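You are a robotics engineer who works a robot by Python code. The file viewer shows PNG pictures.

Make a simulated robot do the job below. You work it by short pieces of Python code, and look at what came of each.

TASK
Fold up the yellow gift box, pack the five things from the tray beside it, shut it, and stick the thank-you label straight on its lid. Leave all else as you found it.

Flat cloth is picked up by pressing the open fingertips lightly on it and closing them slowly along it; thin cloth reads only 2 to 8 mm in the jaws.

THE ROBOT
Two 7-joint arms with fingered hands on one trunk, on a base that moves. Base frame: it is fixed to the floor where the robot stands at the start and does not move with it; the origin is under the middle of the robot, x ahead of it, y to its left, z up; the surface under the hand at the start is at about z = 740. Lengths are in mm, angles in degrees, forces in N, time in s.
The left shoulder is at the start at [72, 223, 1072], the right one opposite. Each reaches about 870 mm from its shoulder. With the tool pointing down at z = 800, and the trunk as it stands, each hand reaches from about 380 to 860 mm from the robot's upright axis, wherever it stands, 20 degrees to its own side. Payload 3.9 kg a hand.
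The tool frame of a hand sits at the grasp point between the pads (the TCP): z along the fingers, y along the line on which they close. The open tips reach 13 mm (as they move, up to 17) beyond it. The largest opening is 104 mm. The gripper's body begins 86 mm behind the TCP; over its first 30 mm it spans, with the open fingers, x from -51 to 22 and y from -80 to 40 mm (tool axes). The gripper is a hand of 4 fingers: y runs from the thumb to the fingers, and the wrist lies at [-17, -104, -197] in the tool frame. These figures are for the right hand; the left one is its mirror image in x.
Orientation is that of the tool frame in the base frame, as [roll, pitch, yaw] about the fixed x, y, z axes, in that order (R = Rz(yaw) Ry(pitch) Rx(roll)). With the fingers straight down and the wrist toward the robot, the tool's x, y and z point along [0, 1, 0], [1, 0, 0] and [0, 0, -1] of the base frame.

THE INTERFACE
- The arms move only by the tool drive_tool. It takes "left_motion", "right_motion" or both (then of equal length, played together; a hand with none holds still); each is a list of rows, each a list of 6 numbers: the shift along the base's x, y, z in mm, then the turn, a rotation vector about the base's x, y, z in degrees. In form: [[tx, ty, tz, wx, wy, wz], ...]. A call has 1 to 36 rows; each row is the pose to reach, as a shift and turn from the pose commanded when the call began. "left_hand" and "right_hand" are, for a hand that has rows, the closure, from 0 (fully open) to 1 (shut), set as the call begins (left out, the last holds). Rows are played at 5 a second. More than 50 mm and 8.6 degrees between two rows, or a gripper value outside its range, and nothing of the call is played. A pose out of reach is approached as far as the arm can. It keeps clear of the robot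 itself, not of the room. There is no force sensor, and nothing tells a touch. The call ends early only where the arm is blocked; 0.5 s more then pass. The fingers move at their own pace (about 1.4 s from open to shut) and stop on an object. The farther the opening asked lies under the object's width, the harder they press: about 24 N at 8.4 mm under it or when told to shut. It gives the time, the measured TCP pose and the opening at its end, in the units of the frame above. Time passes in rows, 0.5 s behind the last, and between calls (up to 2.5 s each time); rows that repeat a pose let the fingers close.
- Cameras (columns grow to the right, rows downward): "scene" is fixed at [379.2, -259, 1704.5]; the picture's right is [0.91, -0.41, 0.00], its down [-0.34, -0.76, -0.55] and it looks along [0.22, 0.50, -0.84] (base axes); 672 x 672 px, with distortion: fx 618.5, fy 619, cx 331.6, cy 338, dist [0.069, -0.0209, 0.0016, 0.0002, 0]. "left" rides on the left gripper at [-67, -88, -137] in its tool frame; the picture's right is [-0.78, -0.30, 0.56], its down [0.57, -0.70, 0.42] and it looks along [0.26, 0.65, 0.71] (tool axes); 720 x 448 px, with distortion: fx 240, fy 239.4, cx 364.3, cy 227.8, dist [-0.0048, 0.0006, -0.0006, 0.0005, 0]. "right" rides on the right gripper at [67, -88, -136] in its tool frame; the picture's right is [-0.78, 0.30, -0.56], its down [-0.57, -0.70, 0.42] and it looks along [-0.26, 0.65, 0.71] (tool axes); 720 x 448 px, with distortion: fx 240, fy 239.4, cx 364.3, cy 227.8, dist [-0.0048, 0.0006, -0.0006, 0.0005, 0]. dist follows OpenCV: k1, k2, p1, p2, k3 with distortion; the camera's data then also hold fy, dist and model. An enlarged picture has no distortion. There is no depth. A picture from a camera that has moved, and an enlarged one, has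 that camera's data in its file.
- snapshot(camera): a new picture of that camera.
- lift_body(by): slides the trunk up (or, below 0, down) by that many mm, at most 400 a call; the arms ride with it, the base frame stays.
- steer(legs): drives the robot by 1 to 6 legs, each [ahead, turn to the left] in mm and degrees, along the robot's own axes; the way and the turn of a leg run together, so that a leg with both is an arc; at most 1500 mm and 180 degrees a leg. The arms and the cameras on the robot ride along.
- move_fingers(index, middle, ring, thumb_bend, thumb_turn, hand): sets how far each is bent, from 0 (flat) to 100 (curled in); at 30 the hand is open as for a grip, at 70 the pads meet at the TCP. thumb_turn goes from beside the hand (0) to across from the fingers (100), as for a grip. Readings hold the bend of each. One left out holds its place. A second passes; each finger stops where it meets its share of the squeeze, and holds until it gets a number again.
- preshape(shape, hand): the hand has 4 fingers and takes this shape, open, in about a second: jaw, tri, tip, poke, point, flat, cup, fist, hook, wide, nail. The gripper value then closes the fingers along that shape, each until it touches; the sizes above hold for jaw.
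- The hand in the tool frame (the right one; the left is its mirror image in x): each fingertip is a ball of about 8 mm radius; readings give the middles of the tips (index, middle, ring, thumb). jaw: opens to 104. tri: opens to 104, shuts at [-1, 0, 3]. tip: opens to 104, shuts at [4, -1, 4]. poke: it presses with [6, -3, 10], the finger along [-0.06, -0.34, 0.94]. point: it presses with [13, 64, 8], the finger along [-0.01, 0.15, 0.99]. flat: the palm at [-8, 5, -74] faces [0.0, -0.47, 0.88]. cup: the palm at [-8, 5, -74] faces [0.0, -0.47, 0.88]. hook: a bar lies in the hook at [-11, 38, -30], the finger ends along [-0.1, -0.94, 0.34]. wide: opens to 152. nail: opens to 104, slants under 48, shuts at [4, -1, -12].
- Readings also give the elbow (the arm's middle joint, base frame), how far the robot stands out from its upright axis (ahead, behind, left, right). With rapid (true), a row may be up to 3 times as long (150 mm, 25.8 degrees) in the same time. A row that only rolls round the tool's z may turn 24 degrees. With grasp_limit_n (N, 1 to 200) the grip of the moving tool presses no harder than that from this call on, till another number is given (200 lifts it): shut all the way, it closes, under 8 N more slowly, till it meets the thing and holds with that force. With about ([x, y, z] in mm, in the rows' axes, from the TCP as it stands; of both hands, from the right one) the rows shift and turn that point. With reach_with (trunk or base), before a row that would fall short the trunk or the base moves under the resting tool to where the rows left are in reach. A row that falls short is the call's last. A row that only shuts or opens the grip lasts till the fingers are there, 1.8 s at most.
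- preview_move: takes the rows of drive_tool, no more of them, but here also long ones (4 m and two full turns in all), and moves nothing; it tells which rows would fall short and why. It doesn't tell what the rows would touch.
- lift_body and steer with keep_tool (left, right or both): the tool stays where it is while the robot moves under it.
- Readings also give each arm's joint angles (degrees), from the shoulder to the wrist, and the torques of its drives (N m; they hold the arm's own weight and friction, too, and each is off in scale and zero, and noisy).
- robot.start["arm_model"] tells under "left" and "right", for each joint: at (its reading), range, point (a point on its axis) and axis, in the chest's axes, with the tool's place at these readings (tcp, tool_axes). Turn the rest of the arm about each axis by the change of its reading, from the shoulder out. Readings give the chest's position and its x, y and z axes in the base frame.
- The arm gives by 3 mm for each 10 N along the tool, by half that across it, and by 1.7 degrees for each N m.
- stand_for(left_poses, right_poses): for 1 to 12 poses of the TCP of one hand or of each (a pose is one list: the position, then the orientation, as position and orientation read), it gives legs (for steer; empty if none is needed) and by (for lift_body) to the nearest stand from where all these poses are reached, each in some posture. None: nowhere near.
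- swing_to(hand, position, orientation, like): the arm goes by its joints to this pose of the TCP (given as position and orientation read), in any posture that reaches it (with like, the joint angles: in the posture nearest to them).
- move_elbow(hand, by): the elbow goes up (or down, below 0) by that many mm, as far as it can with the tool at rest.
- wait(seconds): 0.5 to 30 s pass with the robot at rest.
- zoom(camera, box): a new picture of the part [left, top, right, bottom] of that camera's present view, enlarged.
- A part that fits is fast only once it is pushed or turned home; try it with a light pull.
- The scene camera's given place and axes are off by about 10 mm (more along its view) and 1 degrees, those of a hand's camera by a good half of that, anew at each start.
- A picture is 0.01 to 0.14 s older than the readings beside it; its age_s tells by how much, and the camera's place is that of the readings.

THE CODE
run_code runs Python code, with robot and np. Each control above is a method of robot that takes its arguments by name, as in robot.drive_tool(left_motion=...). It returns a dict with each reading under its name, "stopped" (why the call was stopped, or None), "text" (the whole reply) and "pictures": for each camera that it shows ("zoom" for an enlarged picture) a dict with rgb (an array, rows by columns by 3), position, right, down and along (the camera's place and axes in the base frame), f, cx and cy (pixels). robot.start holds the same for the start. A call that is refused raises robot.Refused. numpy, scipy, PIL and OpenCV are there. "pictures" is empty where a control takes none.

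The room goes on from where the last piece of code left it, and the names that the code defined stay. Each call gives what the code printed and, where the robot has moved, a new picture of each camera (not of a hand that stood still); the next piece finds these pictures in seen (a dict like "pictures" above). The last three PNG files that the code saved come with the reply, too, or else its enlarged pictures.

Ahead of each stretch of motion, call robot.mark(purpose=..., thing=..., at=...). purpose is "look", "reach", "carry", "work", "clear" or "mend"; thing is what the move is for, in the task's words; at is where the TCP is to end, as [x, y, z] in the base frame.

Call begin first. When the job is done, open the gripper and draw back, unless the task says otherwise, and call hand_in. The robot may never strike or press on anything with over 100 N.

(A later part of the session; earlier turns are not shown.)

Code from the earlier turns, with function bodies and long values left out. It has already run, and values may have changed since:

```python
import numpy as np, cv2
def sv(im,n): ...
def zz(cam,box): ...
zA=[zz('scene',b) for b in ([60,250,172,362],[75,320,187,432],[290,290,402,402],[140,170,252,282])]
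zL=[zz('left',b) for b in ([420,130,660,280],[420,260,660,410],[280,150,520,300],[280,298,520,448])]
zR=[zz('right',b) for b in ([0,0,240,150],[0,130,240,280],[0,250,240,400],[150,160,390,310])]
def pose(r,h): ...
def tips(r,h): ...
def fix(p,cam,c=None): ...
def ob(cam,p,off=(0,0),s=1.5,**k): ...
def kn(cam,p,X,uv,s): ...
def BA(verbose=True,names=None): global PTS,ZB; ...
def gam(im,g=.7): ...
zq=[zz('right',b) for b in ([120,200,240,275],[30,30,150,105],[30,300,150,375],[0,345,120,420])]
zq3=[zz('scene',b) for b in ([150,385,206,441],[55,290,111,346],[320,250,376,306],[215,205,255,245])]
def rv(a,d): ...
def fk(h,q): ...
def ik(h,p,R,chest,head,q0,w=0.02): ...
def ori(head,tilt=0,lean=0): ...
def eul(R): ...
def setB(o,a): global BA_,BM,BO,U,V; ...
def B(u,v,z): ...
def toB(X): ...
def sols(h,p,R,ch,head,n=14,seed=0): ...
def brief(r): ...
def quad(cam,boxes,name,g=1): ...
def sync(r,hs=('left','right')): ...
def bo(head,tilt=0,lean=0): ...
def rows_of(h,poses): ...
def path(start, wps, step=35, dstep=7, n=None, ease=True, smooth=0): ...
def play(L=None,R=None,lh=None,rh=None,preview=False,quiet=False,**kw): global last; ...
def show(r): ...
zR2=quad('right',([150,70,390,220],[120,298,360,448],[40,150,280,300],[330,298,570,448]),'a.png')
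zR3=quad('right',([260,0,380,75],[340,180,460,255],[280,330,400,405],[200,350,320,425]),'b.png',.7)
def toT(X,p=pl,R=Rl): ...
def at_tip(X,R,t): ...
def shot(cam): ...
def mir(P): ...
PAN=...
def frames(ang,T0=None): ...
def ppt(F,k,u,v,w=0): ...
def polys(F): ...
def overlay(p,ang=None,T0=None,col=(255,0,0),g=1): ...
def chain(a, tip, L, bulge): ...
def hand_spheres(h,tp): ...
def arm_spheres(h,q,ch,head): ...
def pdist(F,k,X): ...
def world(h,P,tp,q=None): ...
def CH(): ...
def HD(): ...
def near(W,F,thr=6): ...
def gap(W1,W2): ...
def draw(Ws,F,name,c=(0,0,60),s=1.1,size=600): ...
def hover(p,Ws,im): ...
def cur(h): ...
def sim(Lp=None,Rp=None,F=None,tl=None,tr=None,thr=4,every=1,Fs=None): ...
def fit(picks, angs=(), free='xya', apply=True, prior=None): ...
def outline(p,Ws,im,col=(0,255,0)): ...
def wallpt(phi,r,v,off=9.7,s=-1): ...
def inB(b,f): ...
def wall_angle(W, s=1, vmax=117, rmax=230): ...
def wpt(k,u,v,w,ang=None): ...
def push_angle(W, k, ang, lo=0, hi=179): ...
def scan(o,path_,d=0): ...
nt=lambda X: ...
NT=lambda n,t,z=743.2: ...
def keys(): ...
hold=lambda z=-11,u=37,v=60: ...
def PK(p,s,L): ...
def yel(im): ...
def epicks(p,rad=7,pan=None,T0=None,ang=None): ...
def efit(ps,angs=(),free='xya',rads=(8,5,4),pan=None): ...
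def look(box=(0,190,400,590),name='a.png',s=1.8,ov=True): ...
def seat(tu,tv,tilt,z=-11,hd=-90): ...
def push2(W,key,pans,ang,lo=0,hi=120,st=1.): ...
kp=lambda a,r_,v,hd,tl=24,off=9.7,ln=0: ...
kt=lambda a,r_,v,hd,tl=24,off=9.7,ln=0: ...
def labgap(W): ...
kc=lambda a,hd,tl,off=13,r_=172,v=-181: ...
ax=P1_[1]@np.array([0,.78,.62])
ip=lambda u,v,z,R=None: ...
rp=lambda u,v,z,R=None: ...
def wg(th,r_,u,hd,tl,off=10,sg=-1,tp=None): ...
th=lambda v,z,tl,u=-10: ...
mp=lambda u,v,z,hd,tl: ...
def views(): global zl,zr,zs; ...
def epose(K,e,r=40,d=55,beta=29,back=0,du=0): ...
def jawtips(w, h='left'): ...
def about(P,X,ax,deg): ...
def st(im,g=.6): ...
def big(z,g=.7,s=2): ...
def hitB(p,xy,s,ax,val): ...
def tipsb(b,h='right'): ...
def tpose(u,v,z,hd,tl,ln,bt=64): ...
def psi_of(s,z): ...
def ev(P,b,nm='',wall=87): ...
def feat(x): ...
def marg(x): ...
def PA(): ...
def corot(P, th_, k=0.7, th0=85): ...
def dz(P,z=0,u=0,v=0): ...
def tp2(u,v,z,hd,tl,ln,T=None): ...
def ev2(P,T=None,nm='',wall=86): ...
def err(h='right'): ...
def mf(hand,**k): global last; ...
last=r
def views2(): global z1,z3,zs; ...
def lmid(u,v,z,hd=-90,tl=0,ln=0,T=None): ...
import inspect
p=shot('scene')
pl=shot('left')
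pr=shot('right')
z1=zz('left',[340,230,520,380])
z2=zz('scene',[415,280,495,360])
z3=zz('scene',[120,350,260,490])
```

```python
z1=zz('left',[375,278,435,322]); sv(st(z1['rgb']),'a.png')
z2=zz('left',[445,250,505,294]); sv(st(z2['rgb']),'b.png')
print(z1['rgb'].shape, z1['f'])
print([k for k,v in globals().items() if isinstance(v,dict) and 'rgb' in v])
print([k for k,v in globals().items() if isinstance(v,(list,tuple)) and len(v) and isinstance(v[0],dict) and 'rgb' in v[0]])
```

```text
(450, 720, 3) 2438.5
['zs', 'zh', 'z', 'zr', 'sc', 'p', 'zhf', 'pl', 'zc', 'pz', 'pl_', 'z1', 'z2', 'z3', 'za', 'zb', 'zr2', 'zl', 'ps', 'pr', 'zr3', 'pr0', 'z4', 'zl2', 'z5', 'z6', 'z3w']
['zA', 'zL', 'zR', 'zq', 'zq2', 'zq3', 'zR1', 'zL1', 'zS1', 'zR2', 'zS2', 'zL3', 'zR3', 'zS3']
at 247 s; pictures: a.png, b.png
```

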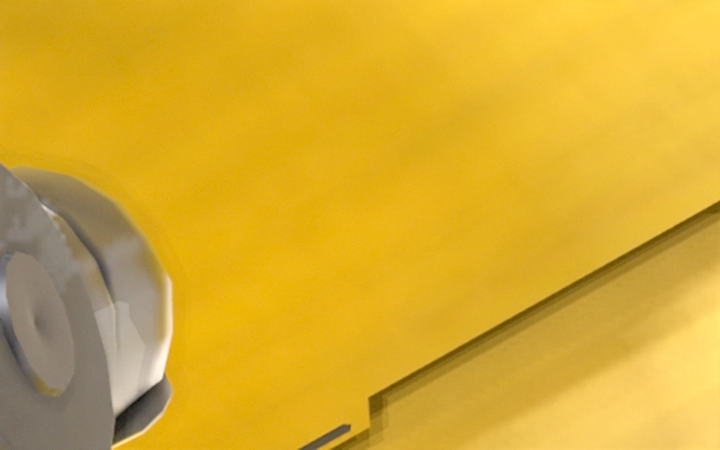

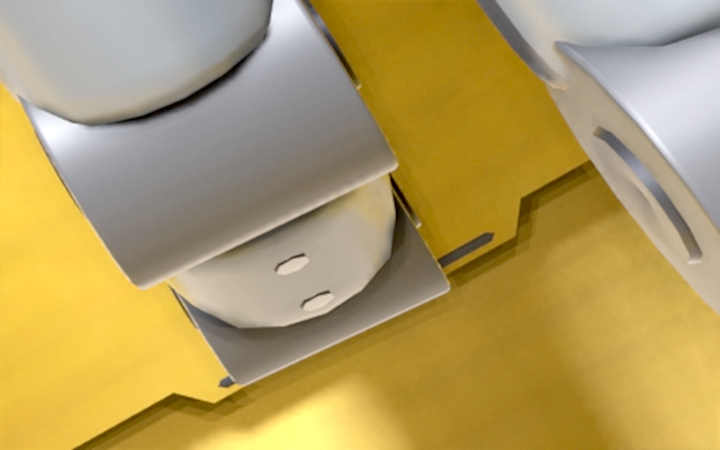

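```python
from PIL import Image
z1=zz('left',[378,300,438,338]); sv(st(z1['rgb']),'a.png')
ims=[]
for nm in ['zA','zL','zR','zq','zq2','zq3','zR1','zL1','zS1','zR2','zS2','zL3','zR3','zS3']:
    for i,p_ in enumerate(globals()[nm]):
        im=Image.fromarray(p_['rgb']).resize((240,200))
        ims.append((nm,i,im))
from PIL import ImageDraw
W=6; H=(len(ims)+W-1)//W
sheet=Image.new('RGB',(240*W,200*H))
for k,(nm,i,im) in enumerate(ims):
    d=ImageDraw.Draw(im); d.text((4,4),f'{nm}[{i}]',fill=(255,0,0))
    sheet.paste(im,(240*(k%W),200*(k//W)))
sheet.save('b.png'); print(len(ims))
```

```text
52
at 247 s; pictures: a.png, b.png
```

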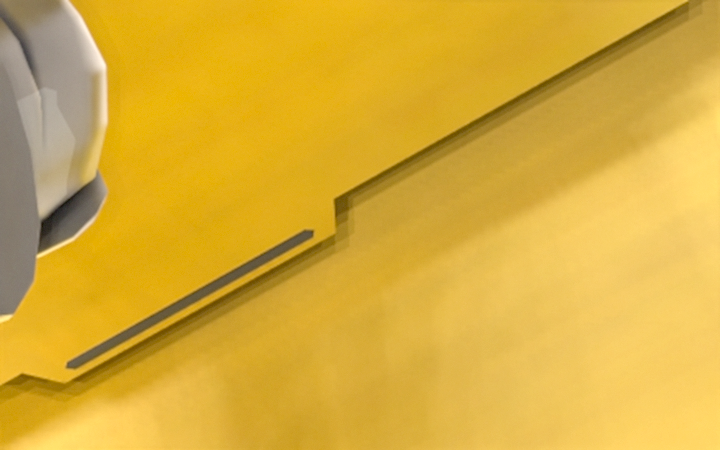

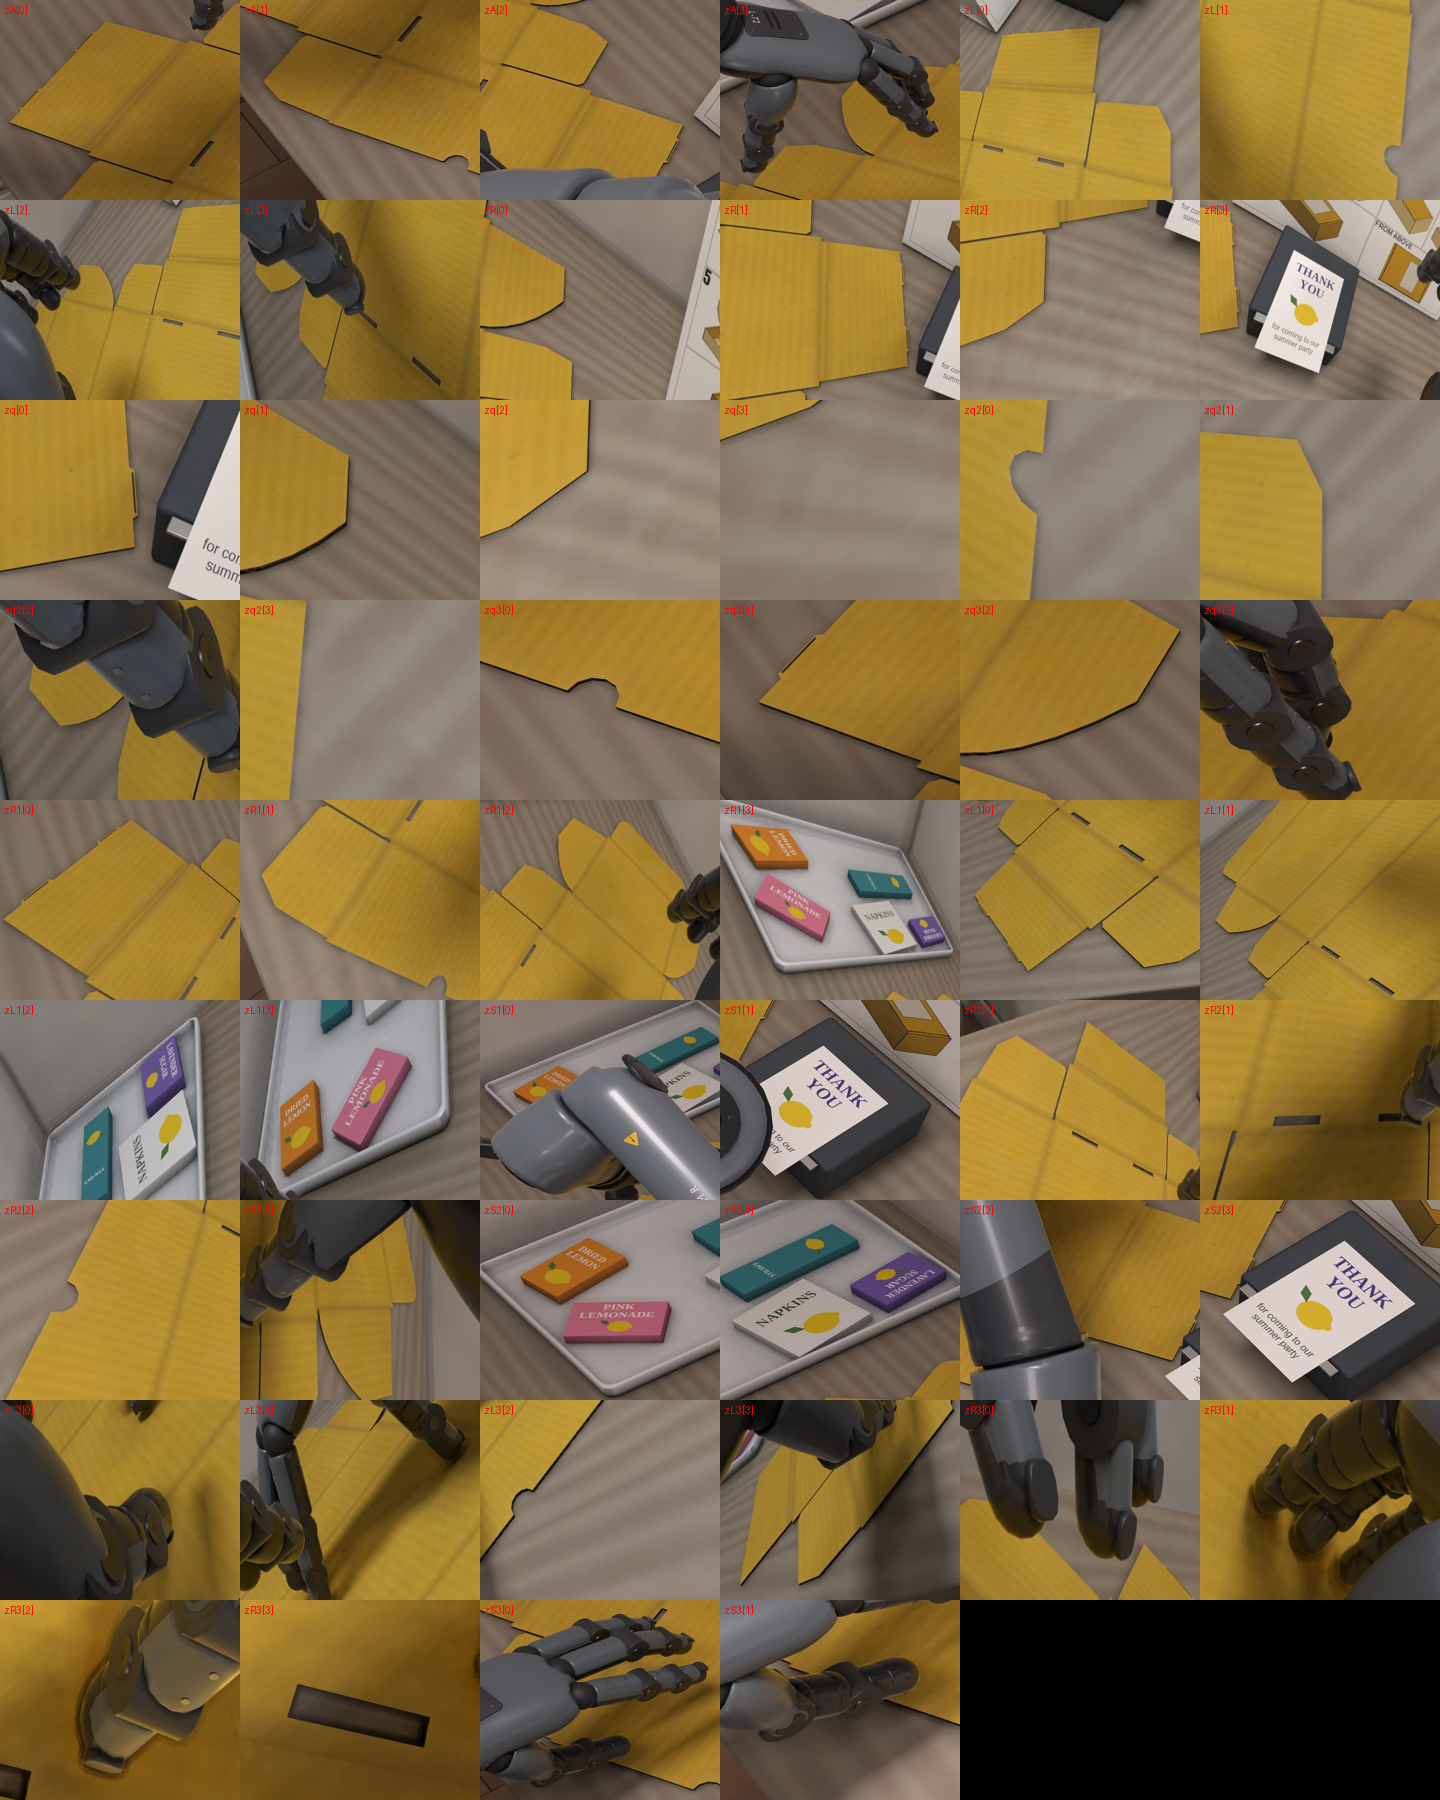

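```python
sv(st(zR3[3]['rgb']),'a.png'); sv(st(zq[0]['rgb']),'b.png'); sv(st(zR2[1]['rgb']),'c.png')
for p_ in [zR3[3],zq[0],zR2[1],zq3[1],zA[0],zR[1]]:
    print({k:(np.round(v,3).tolist() if k!='rgb' and not isinstance(v,str) and v is not None else None) for k,v in p_.items() if k in('position','along','f','cx','cy')}, list(p_.keys()))
```

```text
{'position': [485.2, 244.5, 887.7], 'along': [-0.131, 0.705, -0.697], 'f': 1415.4, 'cx': 979.1, 'cy': -724.5} ['position', 'right', 'down', 'along', 'f', 'cx', 'cy', 'age_s', 'rgb']
{'position': [484.5, 43.1, 1142.9], 'along': [0.648, -0.264, -0.715], 'f': 1424.1, 'cx': 1459.1, 'cy': 165.8} ['position', 'right', 'down', 'along', 'f', 'cx', 'cy', 'age_s', 'rgb']
{'position': [483.6, 259.4, 1002.7], 'along': [-0.001, 0.699, -0.715], 'f': 707.3, 'cx': 729.9, 'cy': -207.7} ['position', 'right', 'down', 'along', 'f', 'cx', 'cy', 'age_s', 'rgb']
{'position': [379.2, -259.0, 1704.5], 'along': [0.223, 0.501, -0.836], 'f': 7495.6, 'cx': 3317.7, 'cy': 577.7} ['position', 'right', 'down', 'along', 'f', 'cx', 'cy', 'age_s', 'rgb']
{'position': [379.2, -259.0, 1704.5], 'along': [0.223, 0.501, -0.836], 'f': 3731.6, 'cx': 1624.5, 'cy': 528.3} ['position', 'right', 'down', 'along', 'f', 'cx', 'cy', 'age_s', 'rgb']
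{'position': [484.5, 43.1, 1142.9], 'along': [0.648, -0.264, -0.715], 'f': 709.2, 'cx': 1088.0, 'cy': 291.9} ['position', 'right', 'down', 'along', 'f', 'cx', 'cy', 'age_s', 'rgb']
at 247 s; pictures: a.png, b.png, c.png
```

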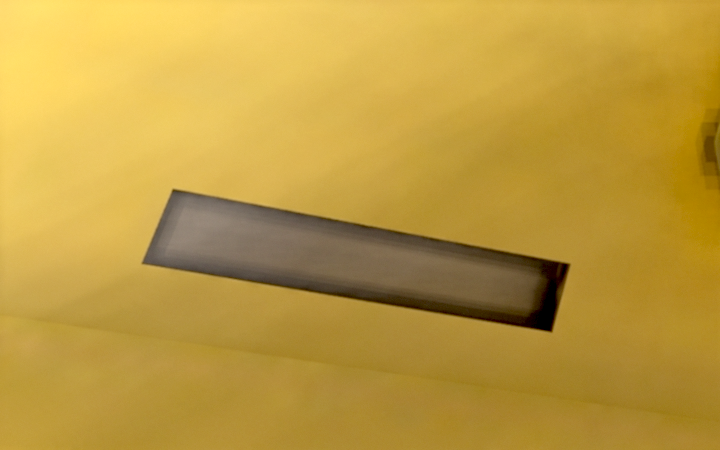

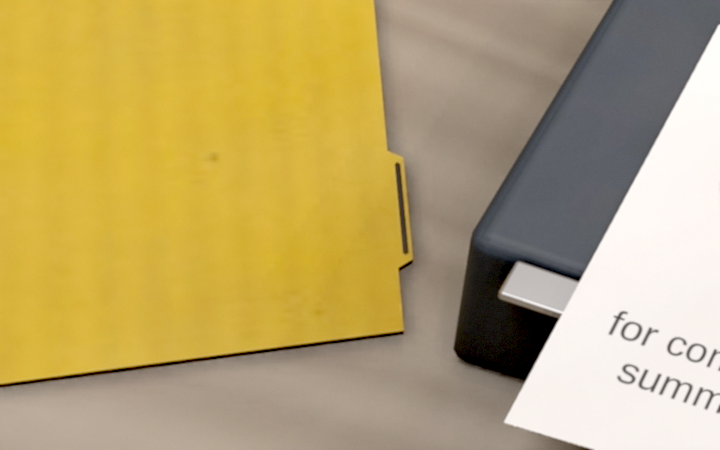

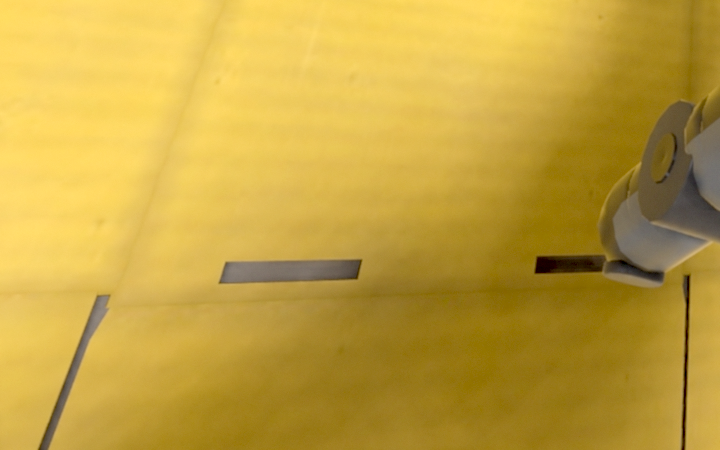

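```python
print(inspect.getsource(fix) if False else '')
import dis
def P3(p,xy,z=743.2):
    d=np.array(p['along'])+np.array(p['right'])*(xy[0]-p['cx'])/p['f']+np.array(p['down'])*(xy[1]-p['cy'])/p['f']
    o=np.array(p['position']); return o+d*(z-o[2])/d[2]
q=fix(zR3[3],'right')
c=[P3(q,x) for x in [(174,189),(570,264),(552,331),(142,264)]]
a,b=P3(q,(0,316)),P3(q,(720,420))
e=(b-a)/np.linalg.norm(b-a); nrm=np.array([-e[1],e[0],0])
for x in c: print(np.round([(x-a)@e,(x-a)@nrm],2))
q=fix(zR2[1],'right')
c=[P3(q,x) for x in [(225,261.5),(361.5,259.5),(357.5,279),(219,283),(536.5,256),(535,273.5)]]
a,b=P3(q,(115,305)),P3(q,(680,283))
e=(b-a)/np.linalg.norm(b-a); nrm=np.array([-e[1],e[0],0])
for x in c: print(np.round([(x-a)@e,(x-a)@nrm],2))
q=fix(zq[0],'right')
a,b=P3(q,(374,0)),P3(q,(403.5,331))
e=(b-a)/np.linalg.norm(b-a); nrm=np.array([-e[1],e[0],0])
for x in [(387,150),(403,156.5),(413,260),(399,267),(397,163),(406.5,253)]:
    x=P3(q,x); print('tab',np.round([(x-b)@e,(x-a)@nrm],2))
sv(big(zR[1],0.7,2) if False else np.array(Image.fromarray(st(zR[1]['rgb'])).resize((1440,900),Image.BICUBIC)),'a.png')
sv(np.array(Image.fromarray(st(zA[0]['rgb'])).resize((1344,1344),Image.BICUBIC)),'b.png')
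sv(np.array(Image.fromarray(st(zL[0]['rgb'])).resize((1440,900),Image.BICUBIC)),'c.png')
```

```text
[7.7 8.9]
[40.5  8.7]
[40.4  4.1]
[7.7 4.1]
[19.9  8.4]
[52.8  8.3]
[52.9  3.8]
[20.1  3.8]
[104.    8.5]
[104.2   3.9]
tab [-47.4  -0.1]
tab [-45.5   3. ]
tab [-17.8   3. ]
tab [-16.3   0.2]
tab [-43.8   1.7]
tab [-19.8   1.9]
at 247 s; pictures: a.png, b.png, c.png
```

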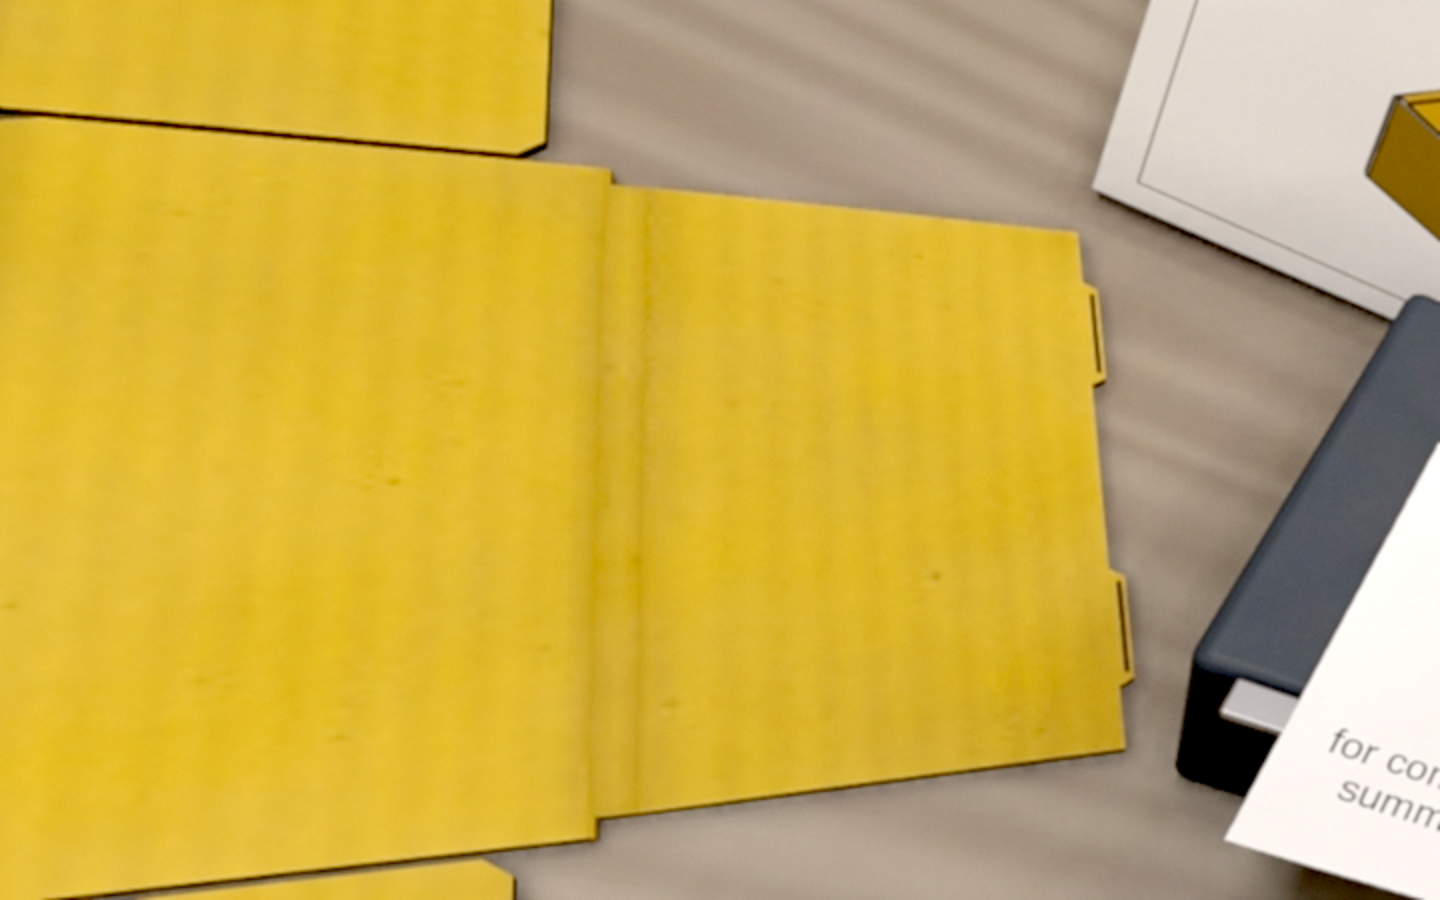

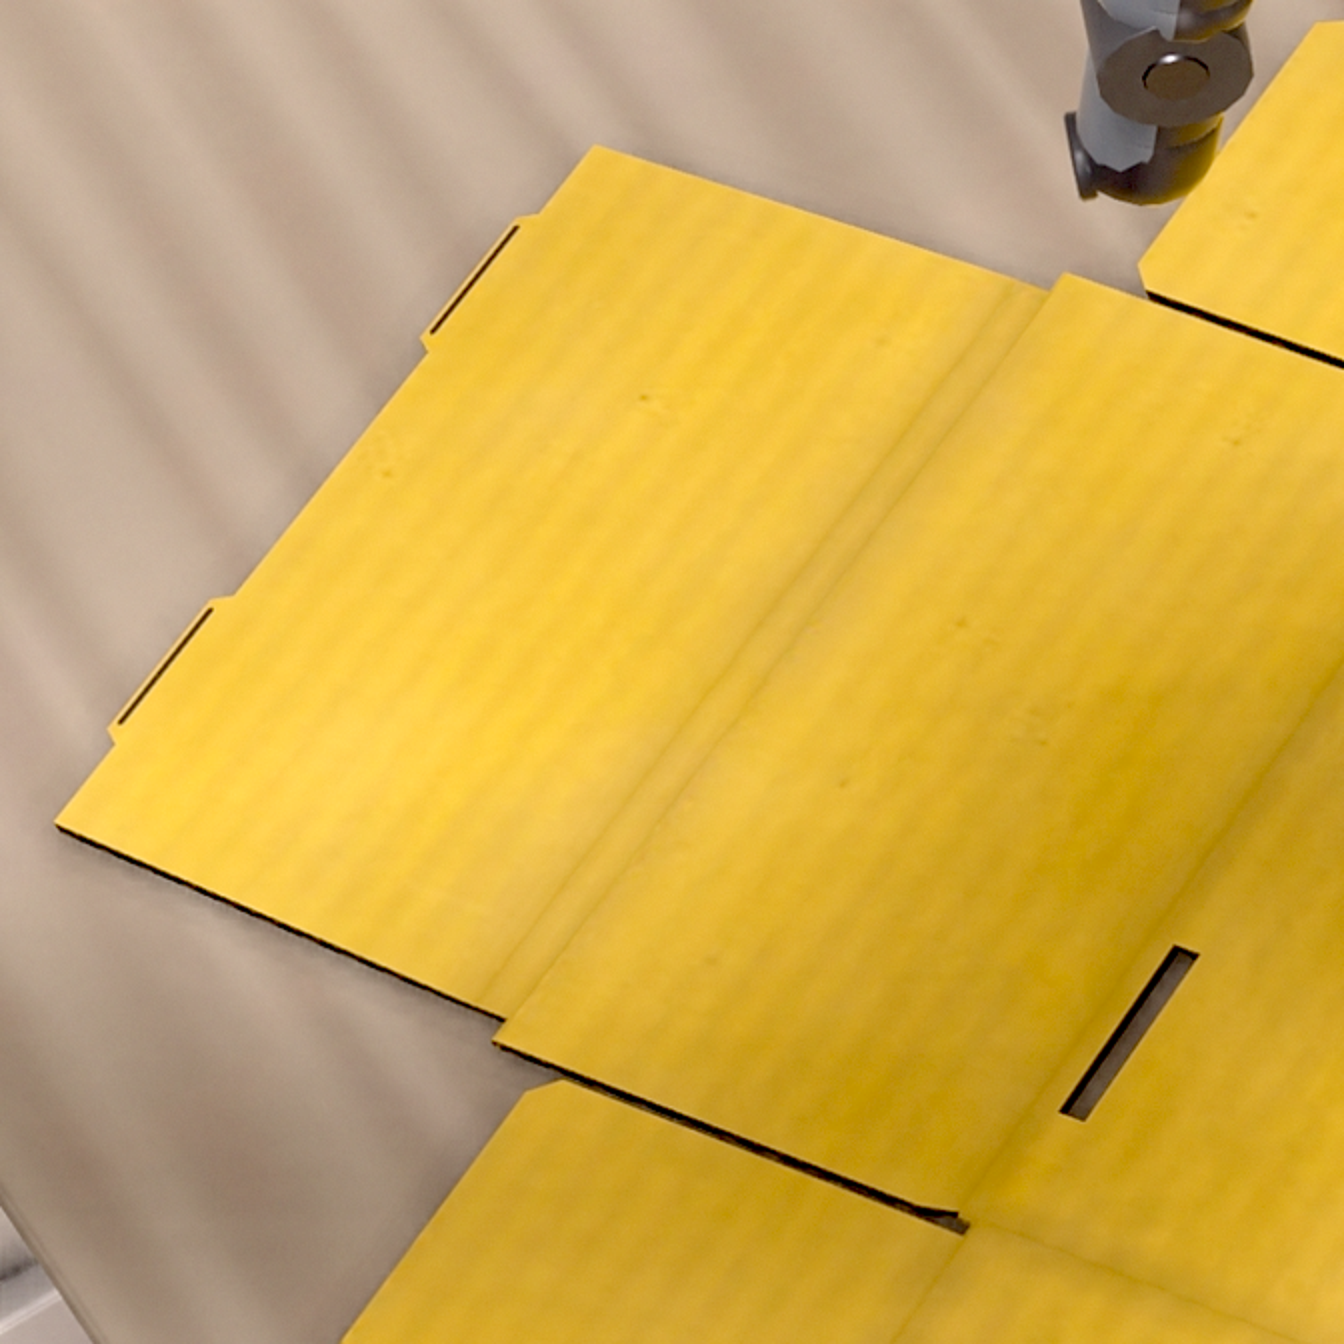

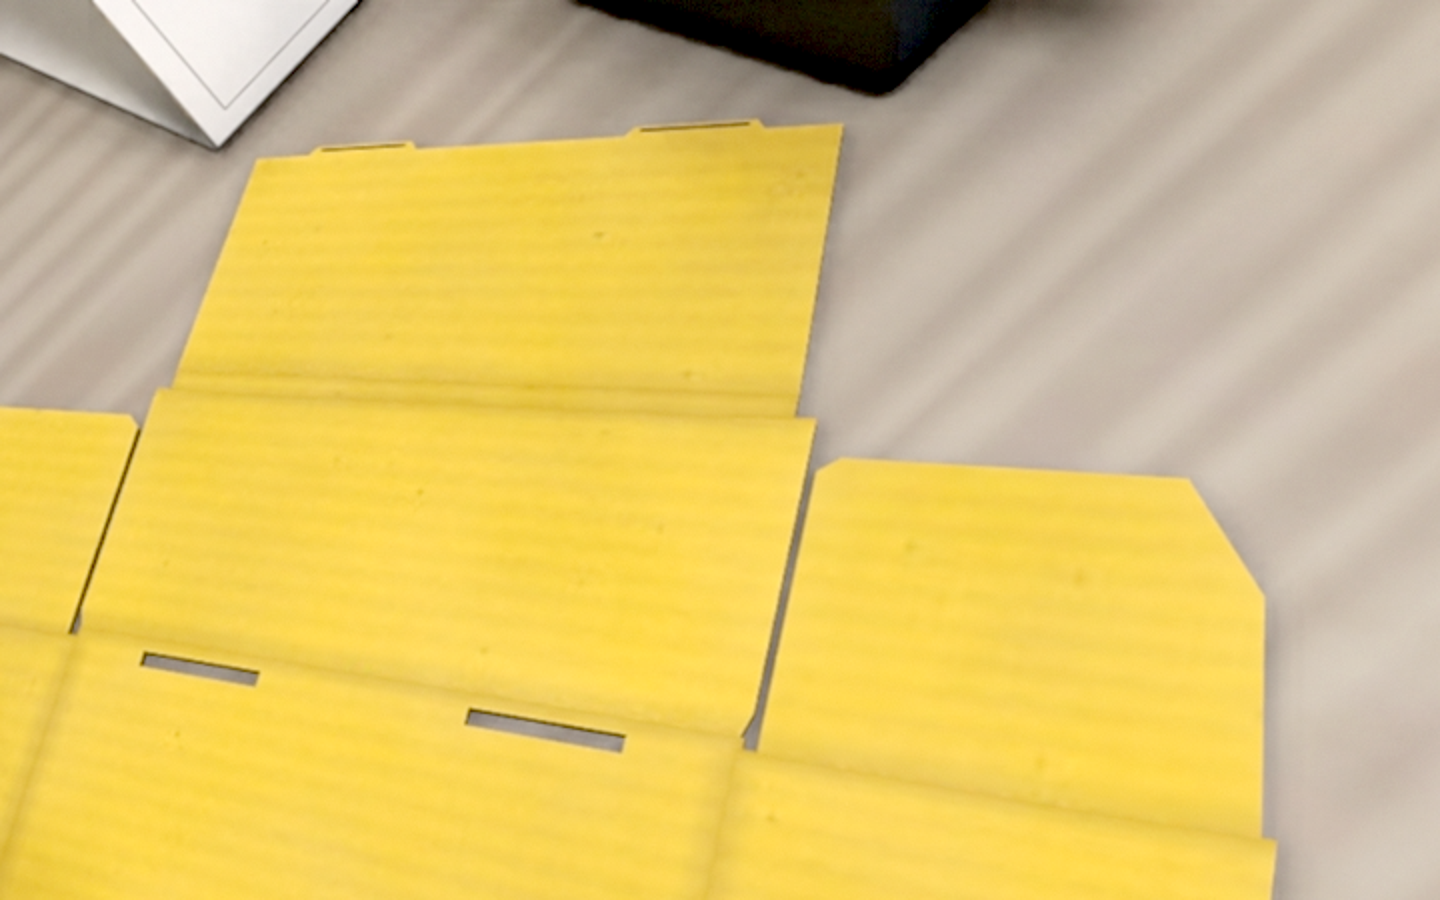

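```python
import cv2
def rect(p,cam,A,Bp,W=260,H=200,s=6,off=(-20,-20),z=743.0):
    q=fix(p,cam)
    a,b=P3(q,A,z),P3(q,Bp,z)
    e=(b-a)/np.linalg.norm(b-a); n=np.array([-e[1],e[0],0])
    return q,a,e,n
def warp(q,a,ex,ey,xr,yr,s=8):
    xs=np.arange(xr[0],xr[1],1/s); ys=np.arange(yr[0],yr[1],1/s)
    X=a[None,None]+xs[None,:,None]*ex+ys[:,None,None]*ey
    d=X-np.array(q['position']); zc=d@np.array(q['along'])
    mx=(d@np.array(q['right']))/zc*q['f']+q['cx']; my=(d@np.array(q['down']))/zc*q['f']+q['cy']
    return cv2.remap(q['rgb'],mx.astype(np.float32),my.astype(np.float32),cv2.INTER_CUBIC),xs,ys
import matplotlib; matplotlib.use('Agg'); import matplotlib.pyplot as plt
fig,ax=plt.subplots(4,1,figsize=(16,12))
for k,(p_,cam,A,Bp) in enumerate([(zA[0],'scene',(1067/2,273/2),(494/2,1041/2)),(zL[0],'left',(158/2,388/2),(816/2,419/2))]):
    q,a,e,n=rect(p_,cam,A,Bp)
    L_=np.linalg.norm(P3(q,A,743)-P3(q,Bp,743)); print('wall length',L_)
    im,xs,ys=warp(q,a,n,e,(-100,100),(0,L_))
    g=im.astype(float).sum(2)
    for (y0,y1) in [(30,45),(65,95),(L_-45,L_-30)]:
        m=(ys>y0)&(ys<y1); ax[2*k].plot(xs,g[m].mean(0)); ax[2*k+1].plot(xs,g[m].mean(0))
    ax[2*k].set_xlim(-95,-75); ax[2*k+1].set_xlim(75,95); ax[2*k].grid(); ax[2*k+1].grid()
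    ax[2*k].set_xticks(np.arange(-95,-75,1)); ax[2*k+1].set_xticks(np.arange(75,95,1))
    prof=g[(ys>40)&(ys<120)].mean(0); 
    from scipy.ndimage import gaussian_filter1d as gf
    hp=gf(prof,2)-gf(prof,14)
    idx=[i for i in range(1,len(hp)-1) if hp[i]<hp[i-1] and hp[i]<hp[i+1] and hp[i]<-0.8]
    print([(round(xs[i],2),round(hp[i],1)) for i in idx])
plt.tight_layout(); plt.savefig('a.png',dpi=80)
```

```text
Traceback (most recent call last):
  File "code199", line 14, in <module>
    import matplotlib; matplotlib.use('Agg'); import matplotlib.pyplot as plt
    ^^^^^^^^^^^^^^^^^
ModuleNotFoundError: No module named 'matplotlib'
at 247 s; pictures: none, as the robot has not moved
```

```python
from scipy.ndimage import gaussian_filter1d as gf
outs=[]
for k,(p_,cam,A,Bp) in enumerate([(zA[0],'scene',(1067/2,273/2),(494/2,1041/2)),(zL[0],'left',(158/2,388/2),(816/2,419/2)),(zR[1],'right',(611/2,169/2),(596/2,838/2))]):
    q,a,e,n=rect(p_,cam,A,Bp)
    L_=np.linalg.norm(P3(q,A,743)-P3(q,Bp,743)); print('wall length',L_)
    im,xs,ys=warp(q,a,n,e,(-100,100),(-5,L_+5))
    outs.append(im)
    g=im.astype(float).sum(2); ye=im[...,0].astype(float)-im[...,2]
    for (y0,y1) in [(33,45),(65,95),(L_-45,L_-33)]:
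        m=(ys>y0)&(ys<y1); pr_=gf(ye[m].mean(0),1.5); d=np.gradient(pr_)
        idx=[i for i in range(1,len(d)-1) if abs(d[i])>abs(d[i-1]) and abs(d[i])>=abs(d[i+1]) and abs(d[i])>3]
        print(' ',round(y0),[(round(xs[i],2),round(d[i],1)) for i in idx])
    prof=g[(ys>58)&(ys<104)].mean(0)
    hp=gf(prof,2)-gf(prof,14)
    idx=[i for i in range(1,len(hp)-1) if hp[i]<hp[i-1] and hp[i]<hp[i+1] and hp[i]<-0.8]
    print('  creases',[(round(xs[i],2),round(hp[i],1)) for i in idx])
sv(st(outs[0]),'a.png')
```

```text
wall length 161.8071340564431
  33 [(np.float64(-89.5), np.float64(6.5)), (np.float64(-88.5), np.float64(-6.9)), (np.float64(-87.5), np.float64(10.0))]
  65 [(np.float64(-86.25), np.float64(9.2))]
  117 [(np.float64(-89.38), np.float64(6.8)), (np.float64(-88.38), np.float64(-7.6)), (np.float64(-87.38), np.float64(11.3)), (np.float64(85.38), np.float64(-8.2)), (np.float64(90.0), np.float64(8.4))]
  creases [(np.float64(-91.38), np.float64(-0.9)), (np.float64(-90.38), np.float64(-1.0)), (np.float64(-86.75), np.float64(-31.4)), (np.float64(-81.5), np.float64(-2.5)), (np.float64(-74.5), np.float64(-3.0)), (np.float64(-66.62), np.float64(-3.2)), (np.float64(-59.0), np.float64(-4.1)), (np.float64(-51.5), np.float64(-3.5)), (np.float64(-43.38), np.float64(-3.0)), (np.float64(-36.62), np.float64(-3.1)), (np.float64(-28.88), np.float64(-3.1)), (np.float64(-28.12), np.float64(-3.1)), (np.float64(-20.38), np.float64(-3.0)), (np.float64(-6.75), np.float64(-12.5)), (np.float64(-0.12), np.float64(-11.3)), (np.float64(13.38), np.float64(-2.8)), (np.float64(20.38), np.float64(-1.9)), (np.float64(22.12), np.float64(-3.5)), (np.float64(28.88), np.float64(-3.4)), (np.float64(36.62), np.float64(-2.5)), (np.float64(44.38), np.float64(-2.3)), (np.float64(51.25), np.float64(-2.4)),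 (np.float64(59.75), np.float64(-3.1)), (np.float64(66.0), np.float64(-1.7)), (np.float64(67.25), np.float64(-2.1)), (np.float64(81.25), np.float64(-9.1)), (np.float64(83.62), np.float64(-1.3)), (np.float64(91.5), np.float64(-1.6))]
wall length 161.85118902476728
  33 [(np.float64(-90.75), np.float64(-7.4)), (np.float64(-86.25), np.float64(7.2)), (np.float64(87.38), np.float64(-3.4))]
  65 [(np.float64(86.25), np.float64(-5.5))]
  117 [(np.float64(-90.62), np.float64(-8.2)), (np.float64(-86.12), np.float64(7.8)), (np.float64(87.25), np.float64(-3.4))]
  creases [(np.float64(-97.62), np.float64(-3.1)), (np.float64(-90.62), np.float64(-2.7)), (np.float64(-82.25), np.float64(-14.1)), (np.float64(-77.88), np.float64(-1.5)), (np.float64(-69.38), np.float64(-2.9)), (np.float64(-61.38), np.float64(-3.2)), (np.float64(-53.75), np.float64(-3.2)), (np.float64(-46.75), np.float64(-3.2)), (np.float64(-38.12), np.float64(-3.4)), (np.float64(-30.62), np.float64(-3.7)), (np.float64(-23.0), np.float64(-3.3)), (np.float64(-15.25), np.float64(-3.5)), (np.float64(-8.5), np.float64(-2.1)), (np.float64(-0.25), np.float64(-12.7)), (np.float64(6.12), np.float64(-13.4)), (np.float64(20.12), np.float64(-3.9)), (np.float64(27.62), np.float64(-3.6)), (np.float64(35.62), np.float64(-3.9)), (np.float64(43.0), np.float64(-3.7)), (np.float64(50.62), np.float64(-3.5)), (np.float64(58.75), np.float64(-3.3)), (np.float64(66.12), np.float64(-4.2)), (np.float64(74.0), np.float64(-3.1)), (np.float64(82.0), np.float64(-3.1)), (np.float64(87.25), np.float64(-22.6))]
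wall length 161.70314070645858
  33 [(np.float64(-78.0), np.float64(15.6)), (np.float64(86.0), np.float64(-7.3)), (np.float64(88.25), np.float64(-6.3))]
  65 [(np.float64(-75.12), np.float64(7.1)), (np.float64(84.88), np.float64(-9.1))]
  117 [(np.float64(-71.0), np.float64(16.7)), (np.float64(85.88), np.float64(-7.3)), (np.float64(87.0), np.float64(3.3)), (np.float64(88.12), np.float64(-5.5))]
  creases [(np.float64(-76.38), np.float64(-59.9)), (np.float64(-62.38), np.float64(-3.1)), (np.float64(-54.88), np.float64(-2.7)), (np.float64(-54.12), np.float64(-2.7)), (np.float64(-46.88), np.float64(-3.2)), (np.float64(-39.38), np.float64(-3.5)), (np.float64(-31.38), np.float64(-3.7)), (np.float64(-24.38), np.float64(-3.2)), (np.float64(-16.5), np.float64(-3.3)), (np.float64(-9.5), np.float64(-2.2)), (np.float64(-1.25), np.float64(-13.6)), (np.float64(5.38), np.float64(-14.8)), (np.float64(18.75), np.float64(-3.4)), (np.float64(26.12), np.float64(-3.1)), (np.float64(34.38), np.float64(-3.5)), (np.float64(41.75), np.float64(-3.5)), (np.float64(49.25), np.float64(-3.2)), (np.float64(57.25), np.float64(-3.8)), (np.float64(64.75), np.float64(-3.7)), (np.float64(72.75), np.float64(-2.9)), (np.float64(79.25), np.float64(-2.1)), (np.float64(80.0), np.float64(-2.1)), (np.float64(85.62), np.float64(-47.0))]
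at 247 s; pictures: a.png
```

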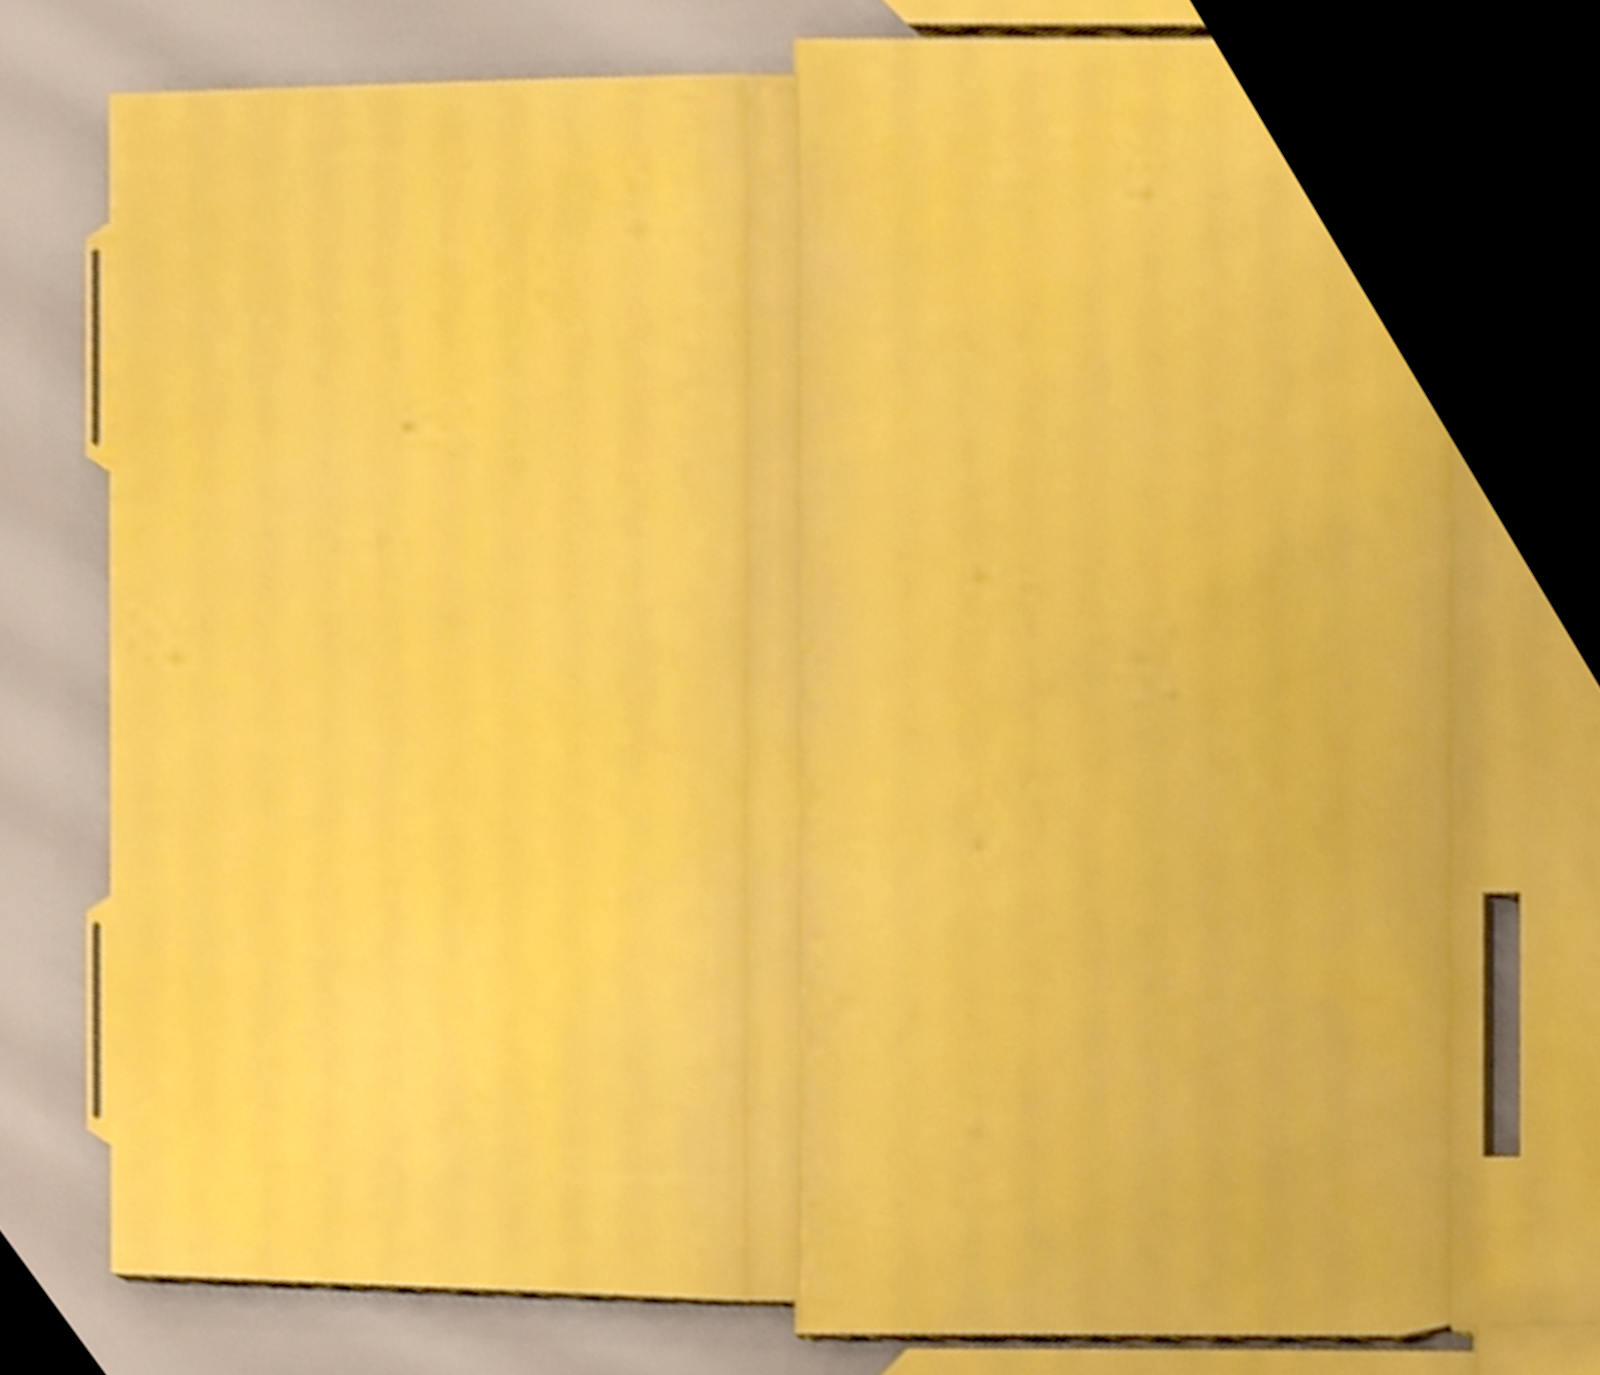

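```python
names=['zs','zh','z','zr','sc','zhf','zc','pz','pl_','za','zb','zr2','zl','ps','zr3','pr0','z4','zl2','z5','z6','z3w']
W=5; H=(len(names)+W-1)//W
sheet=Image.new('RGB',(320*W,240*H))
for k,nm in enumerate(names):
    im=Image.fromarray(st(globals()[nm]['rgb'])).resize((320,240)); d=ImageDraw.Draw(im); d.text((4,4),nm,fill=(255,0,0))
    sheet.paste(im,(320*(k%W),240*(k//W)))
sheet.save('a.png')
zsb=zz('scene',[200,385,245,430]); sv(st(zsb['rgb']),'b.png')
import os; print(sorted(os.listdir('.')))
```

```text
['.link', '.mark', '.new', '.shown', 'a.png', 'b.png', 'c.png', 'l.png', 'now.json', 'pics', 'printed.txt', 'r.png', 's.png', 't1.png', 't2.png', 't3.png', 'z1.png', 'z2.png', 'z3.png']
at 247 s; pictures: a.png, b.png
```

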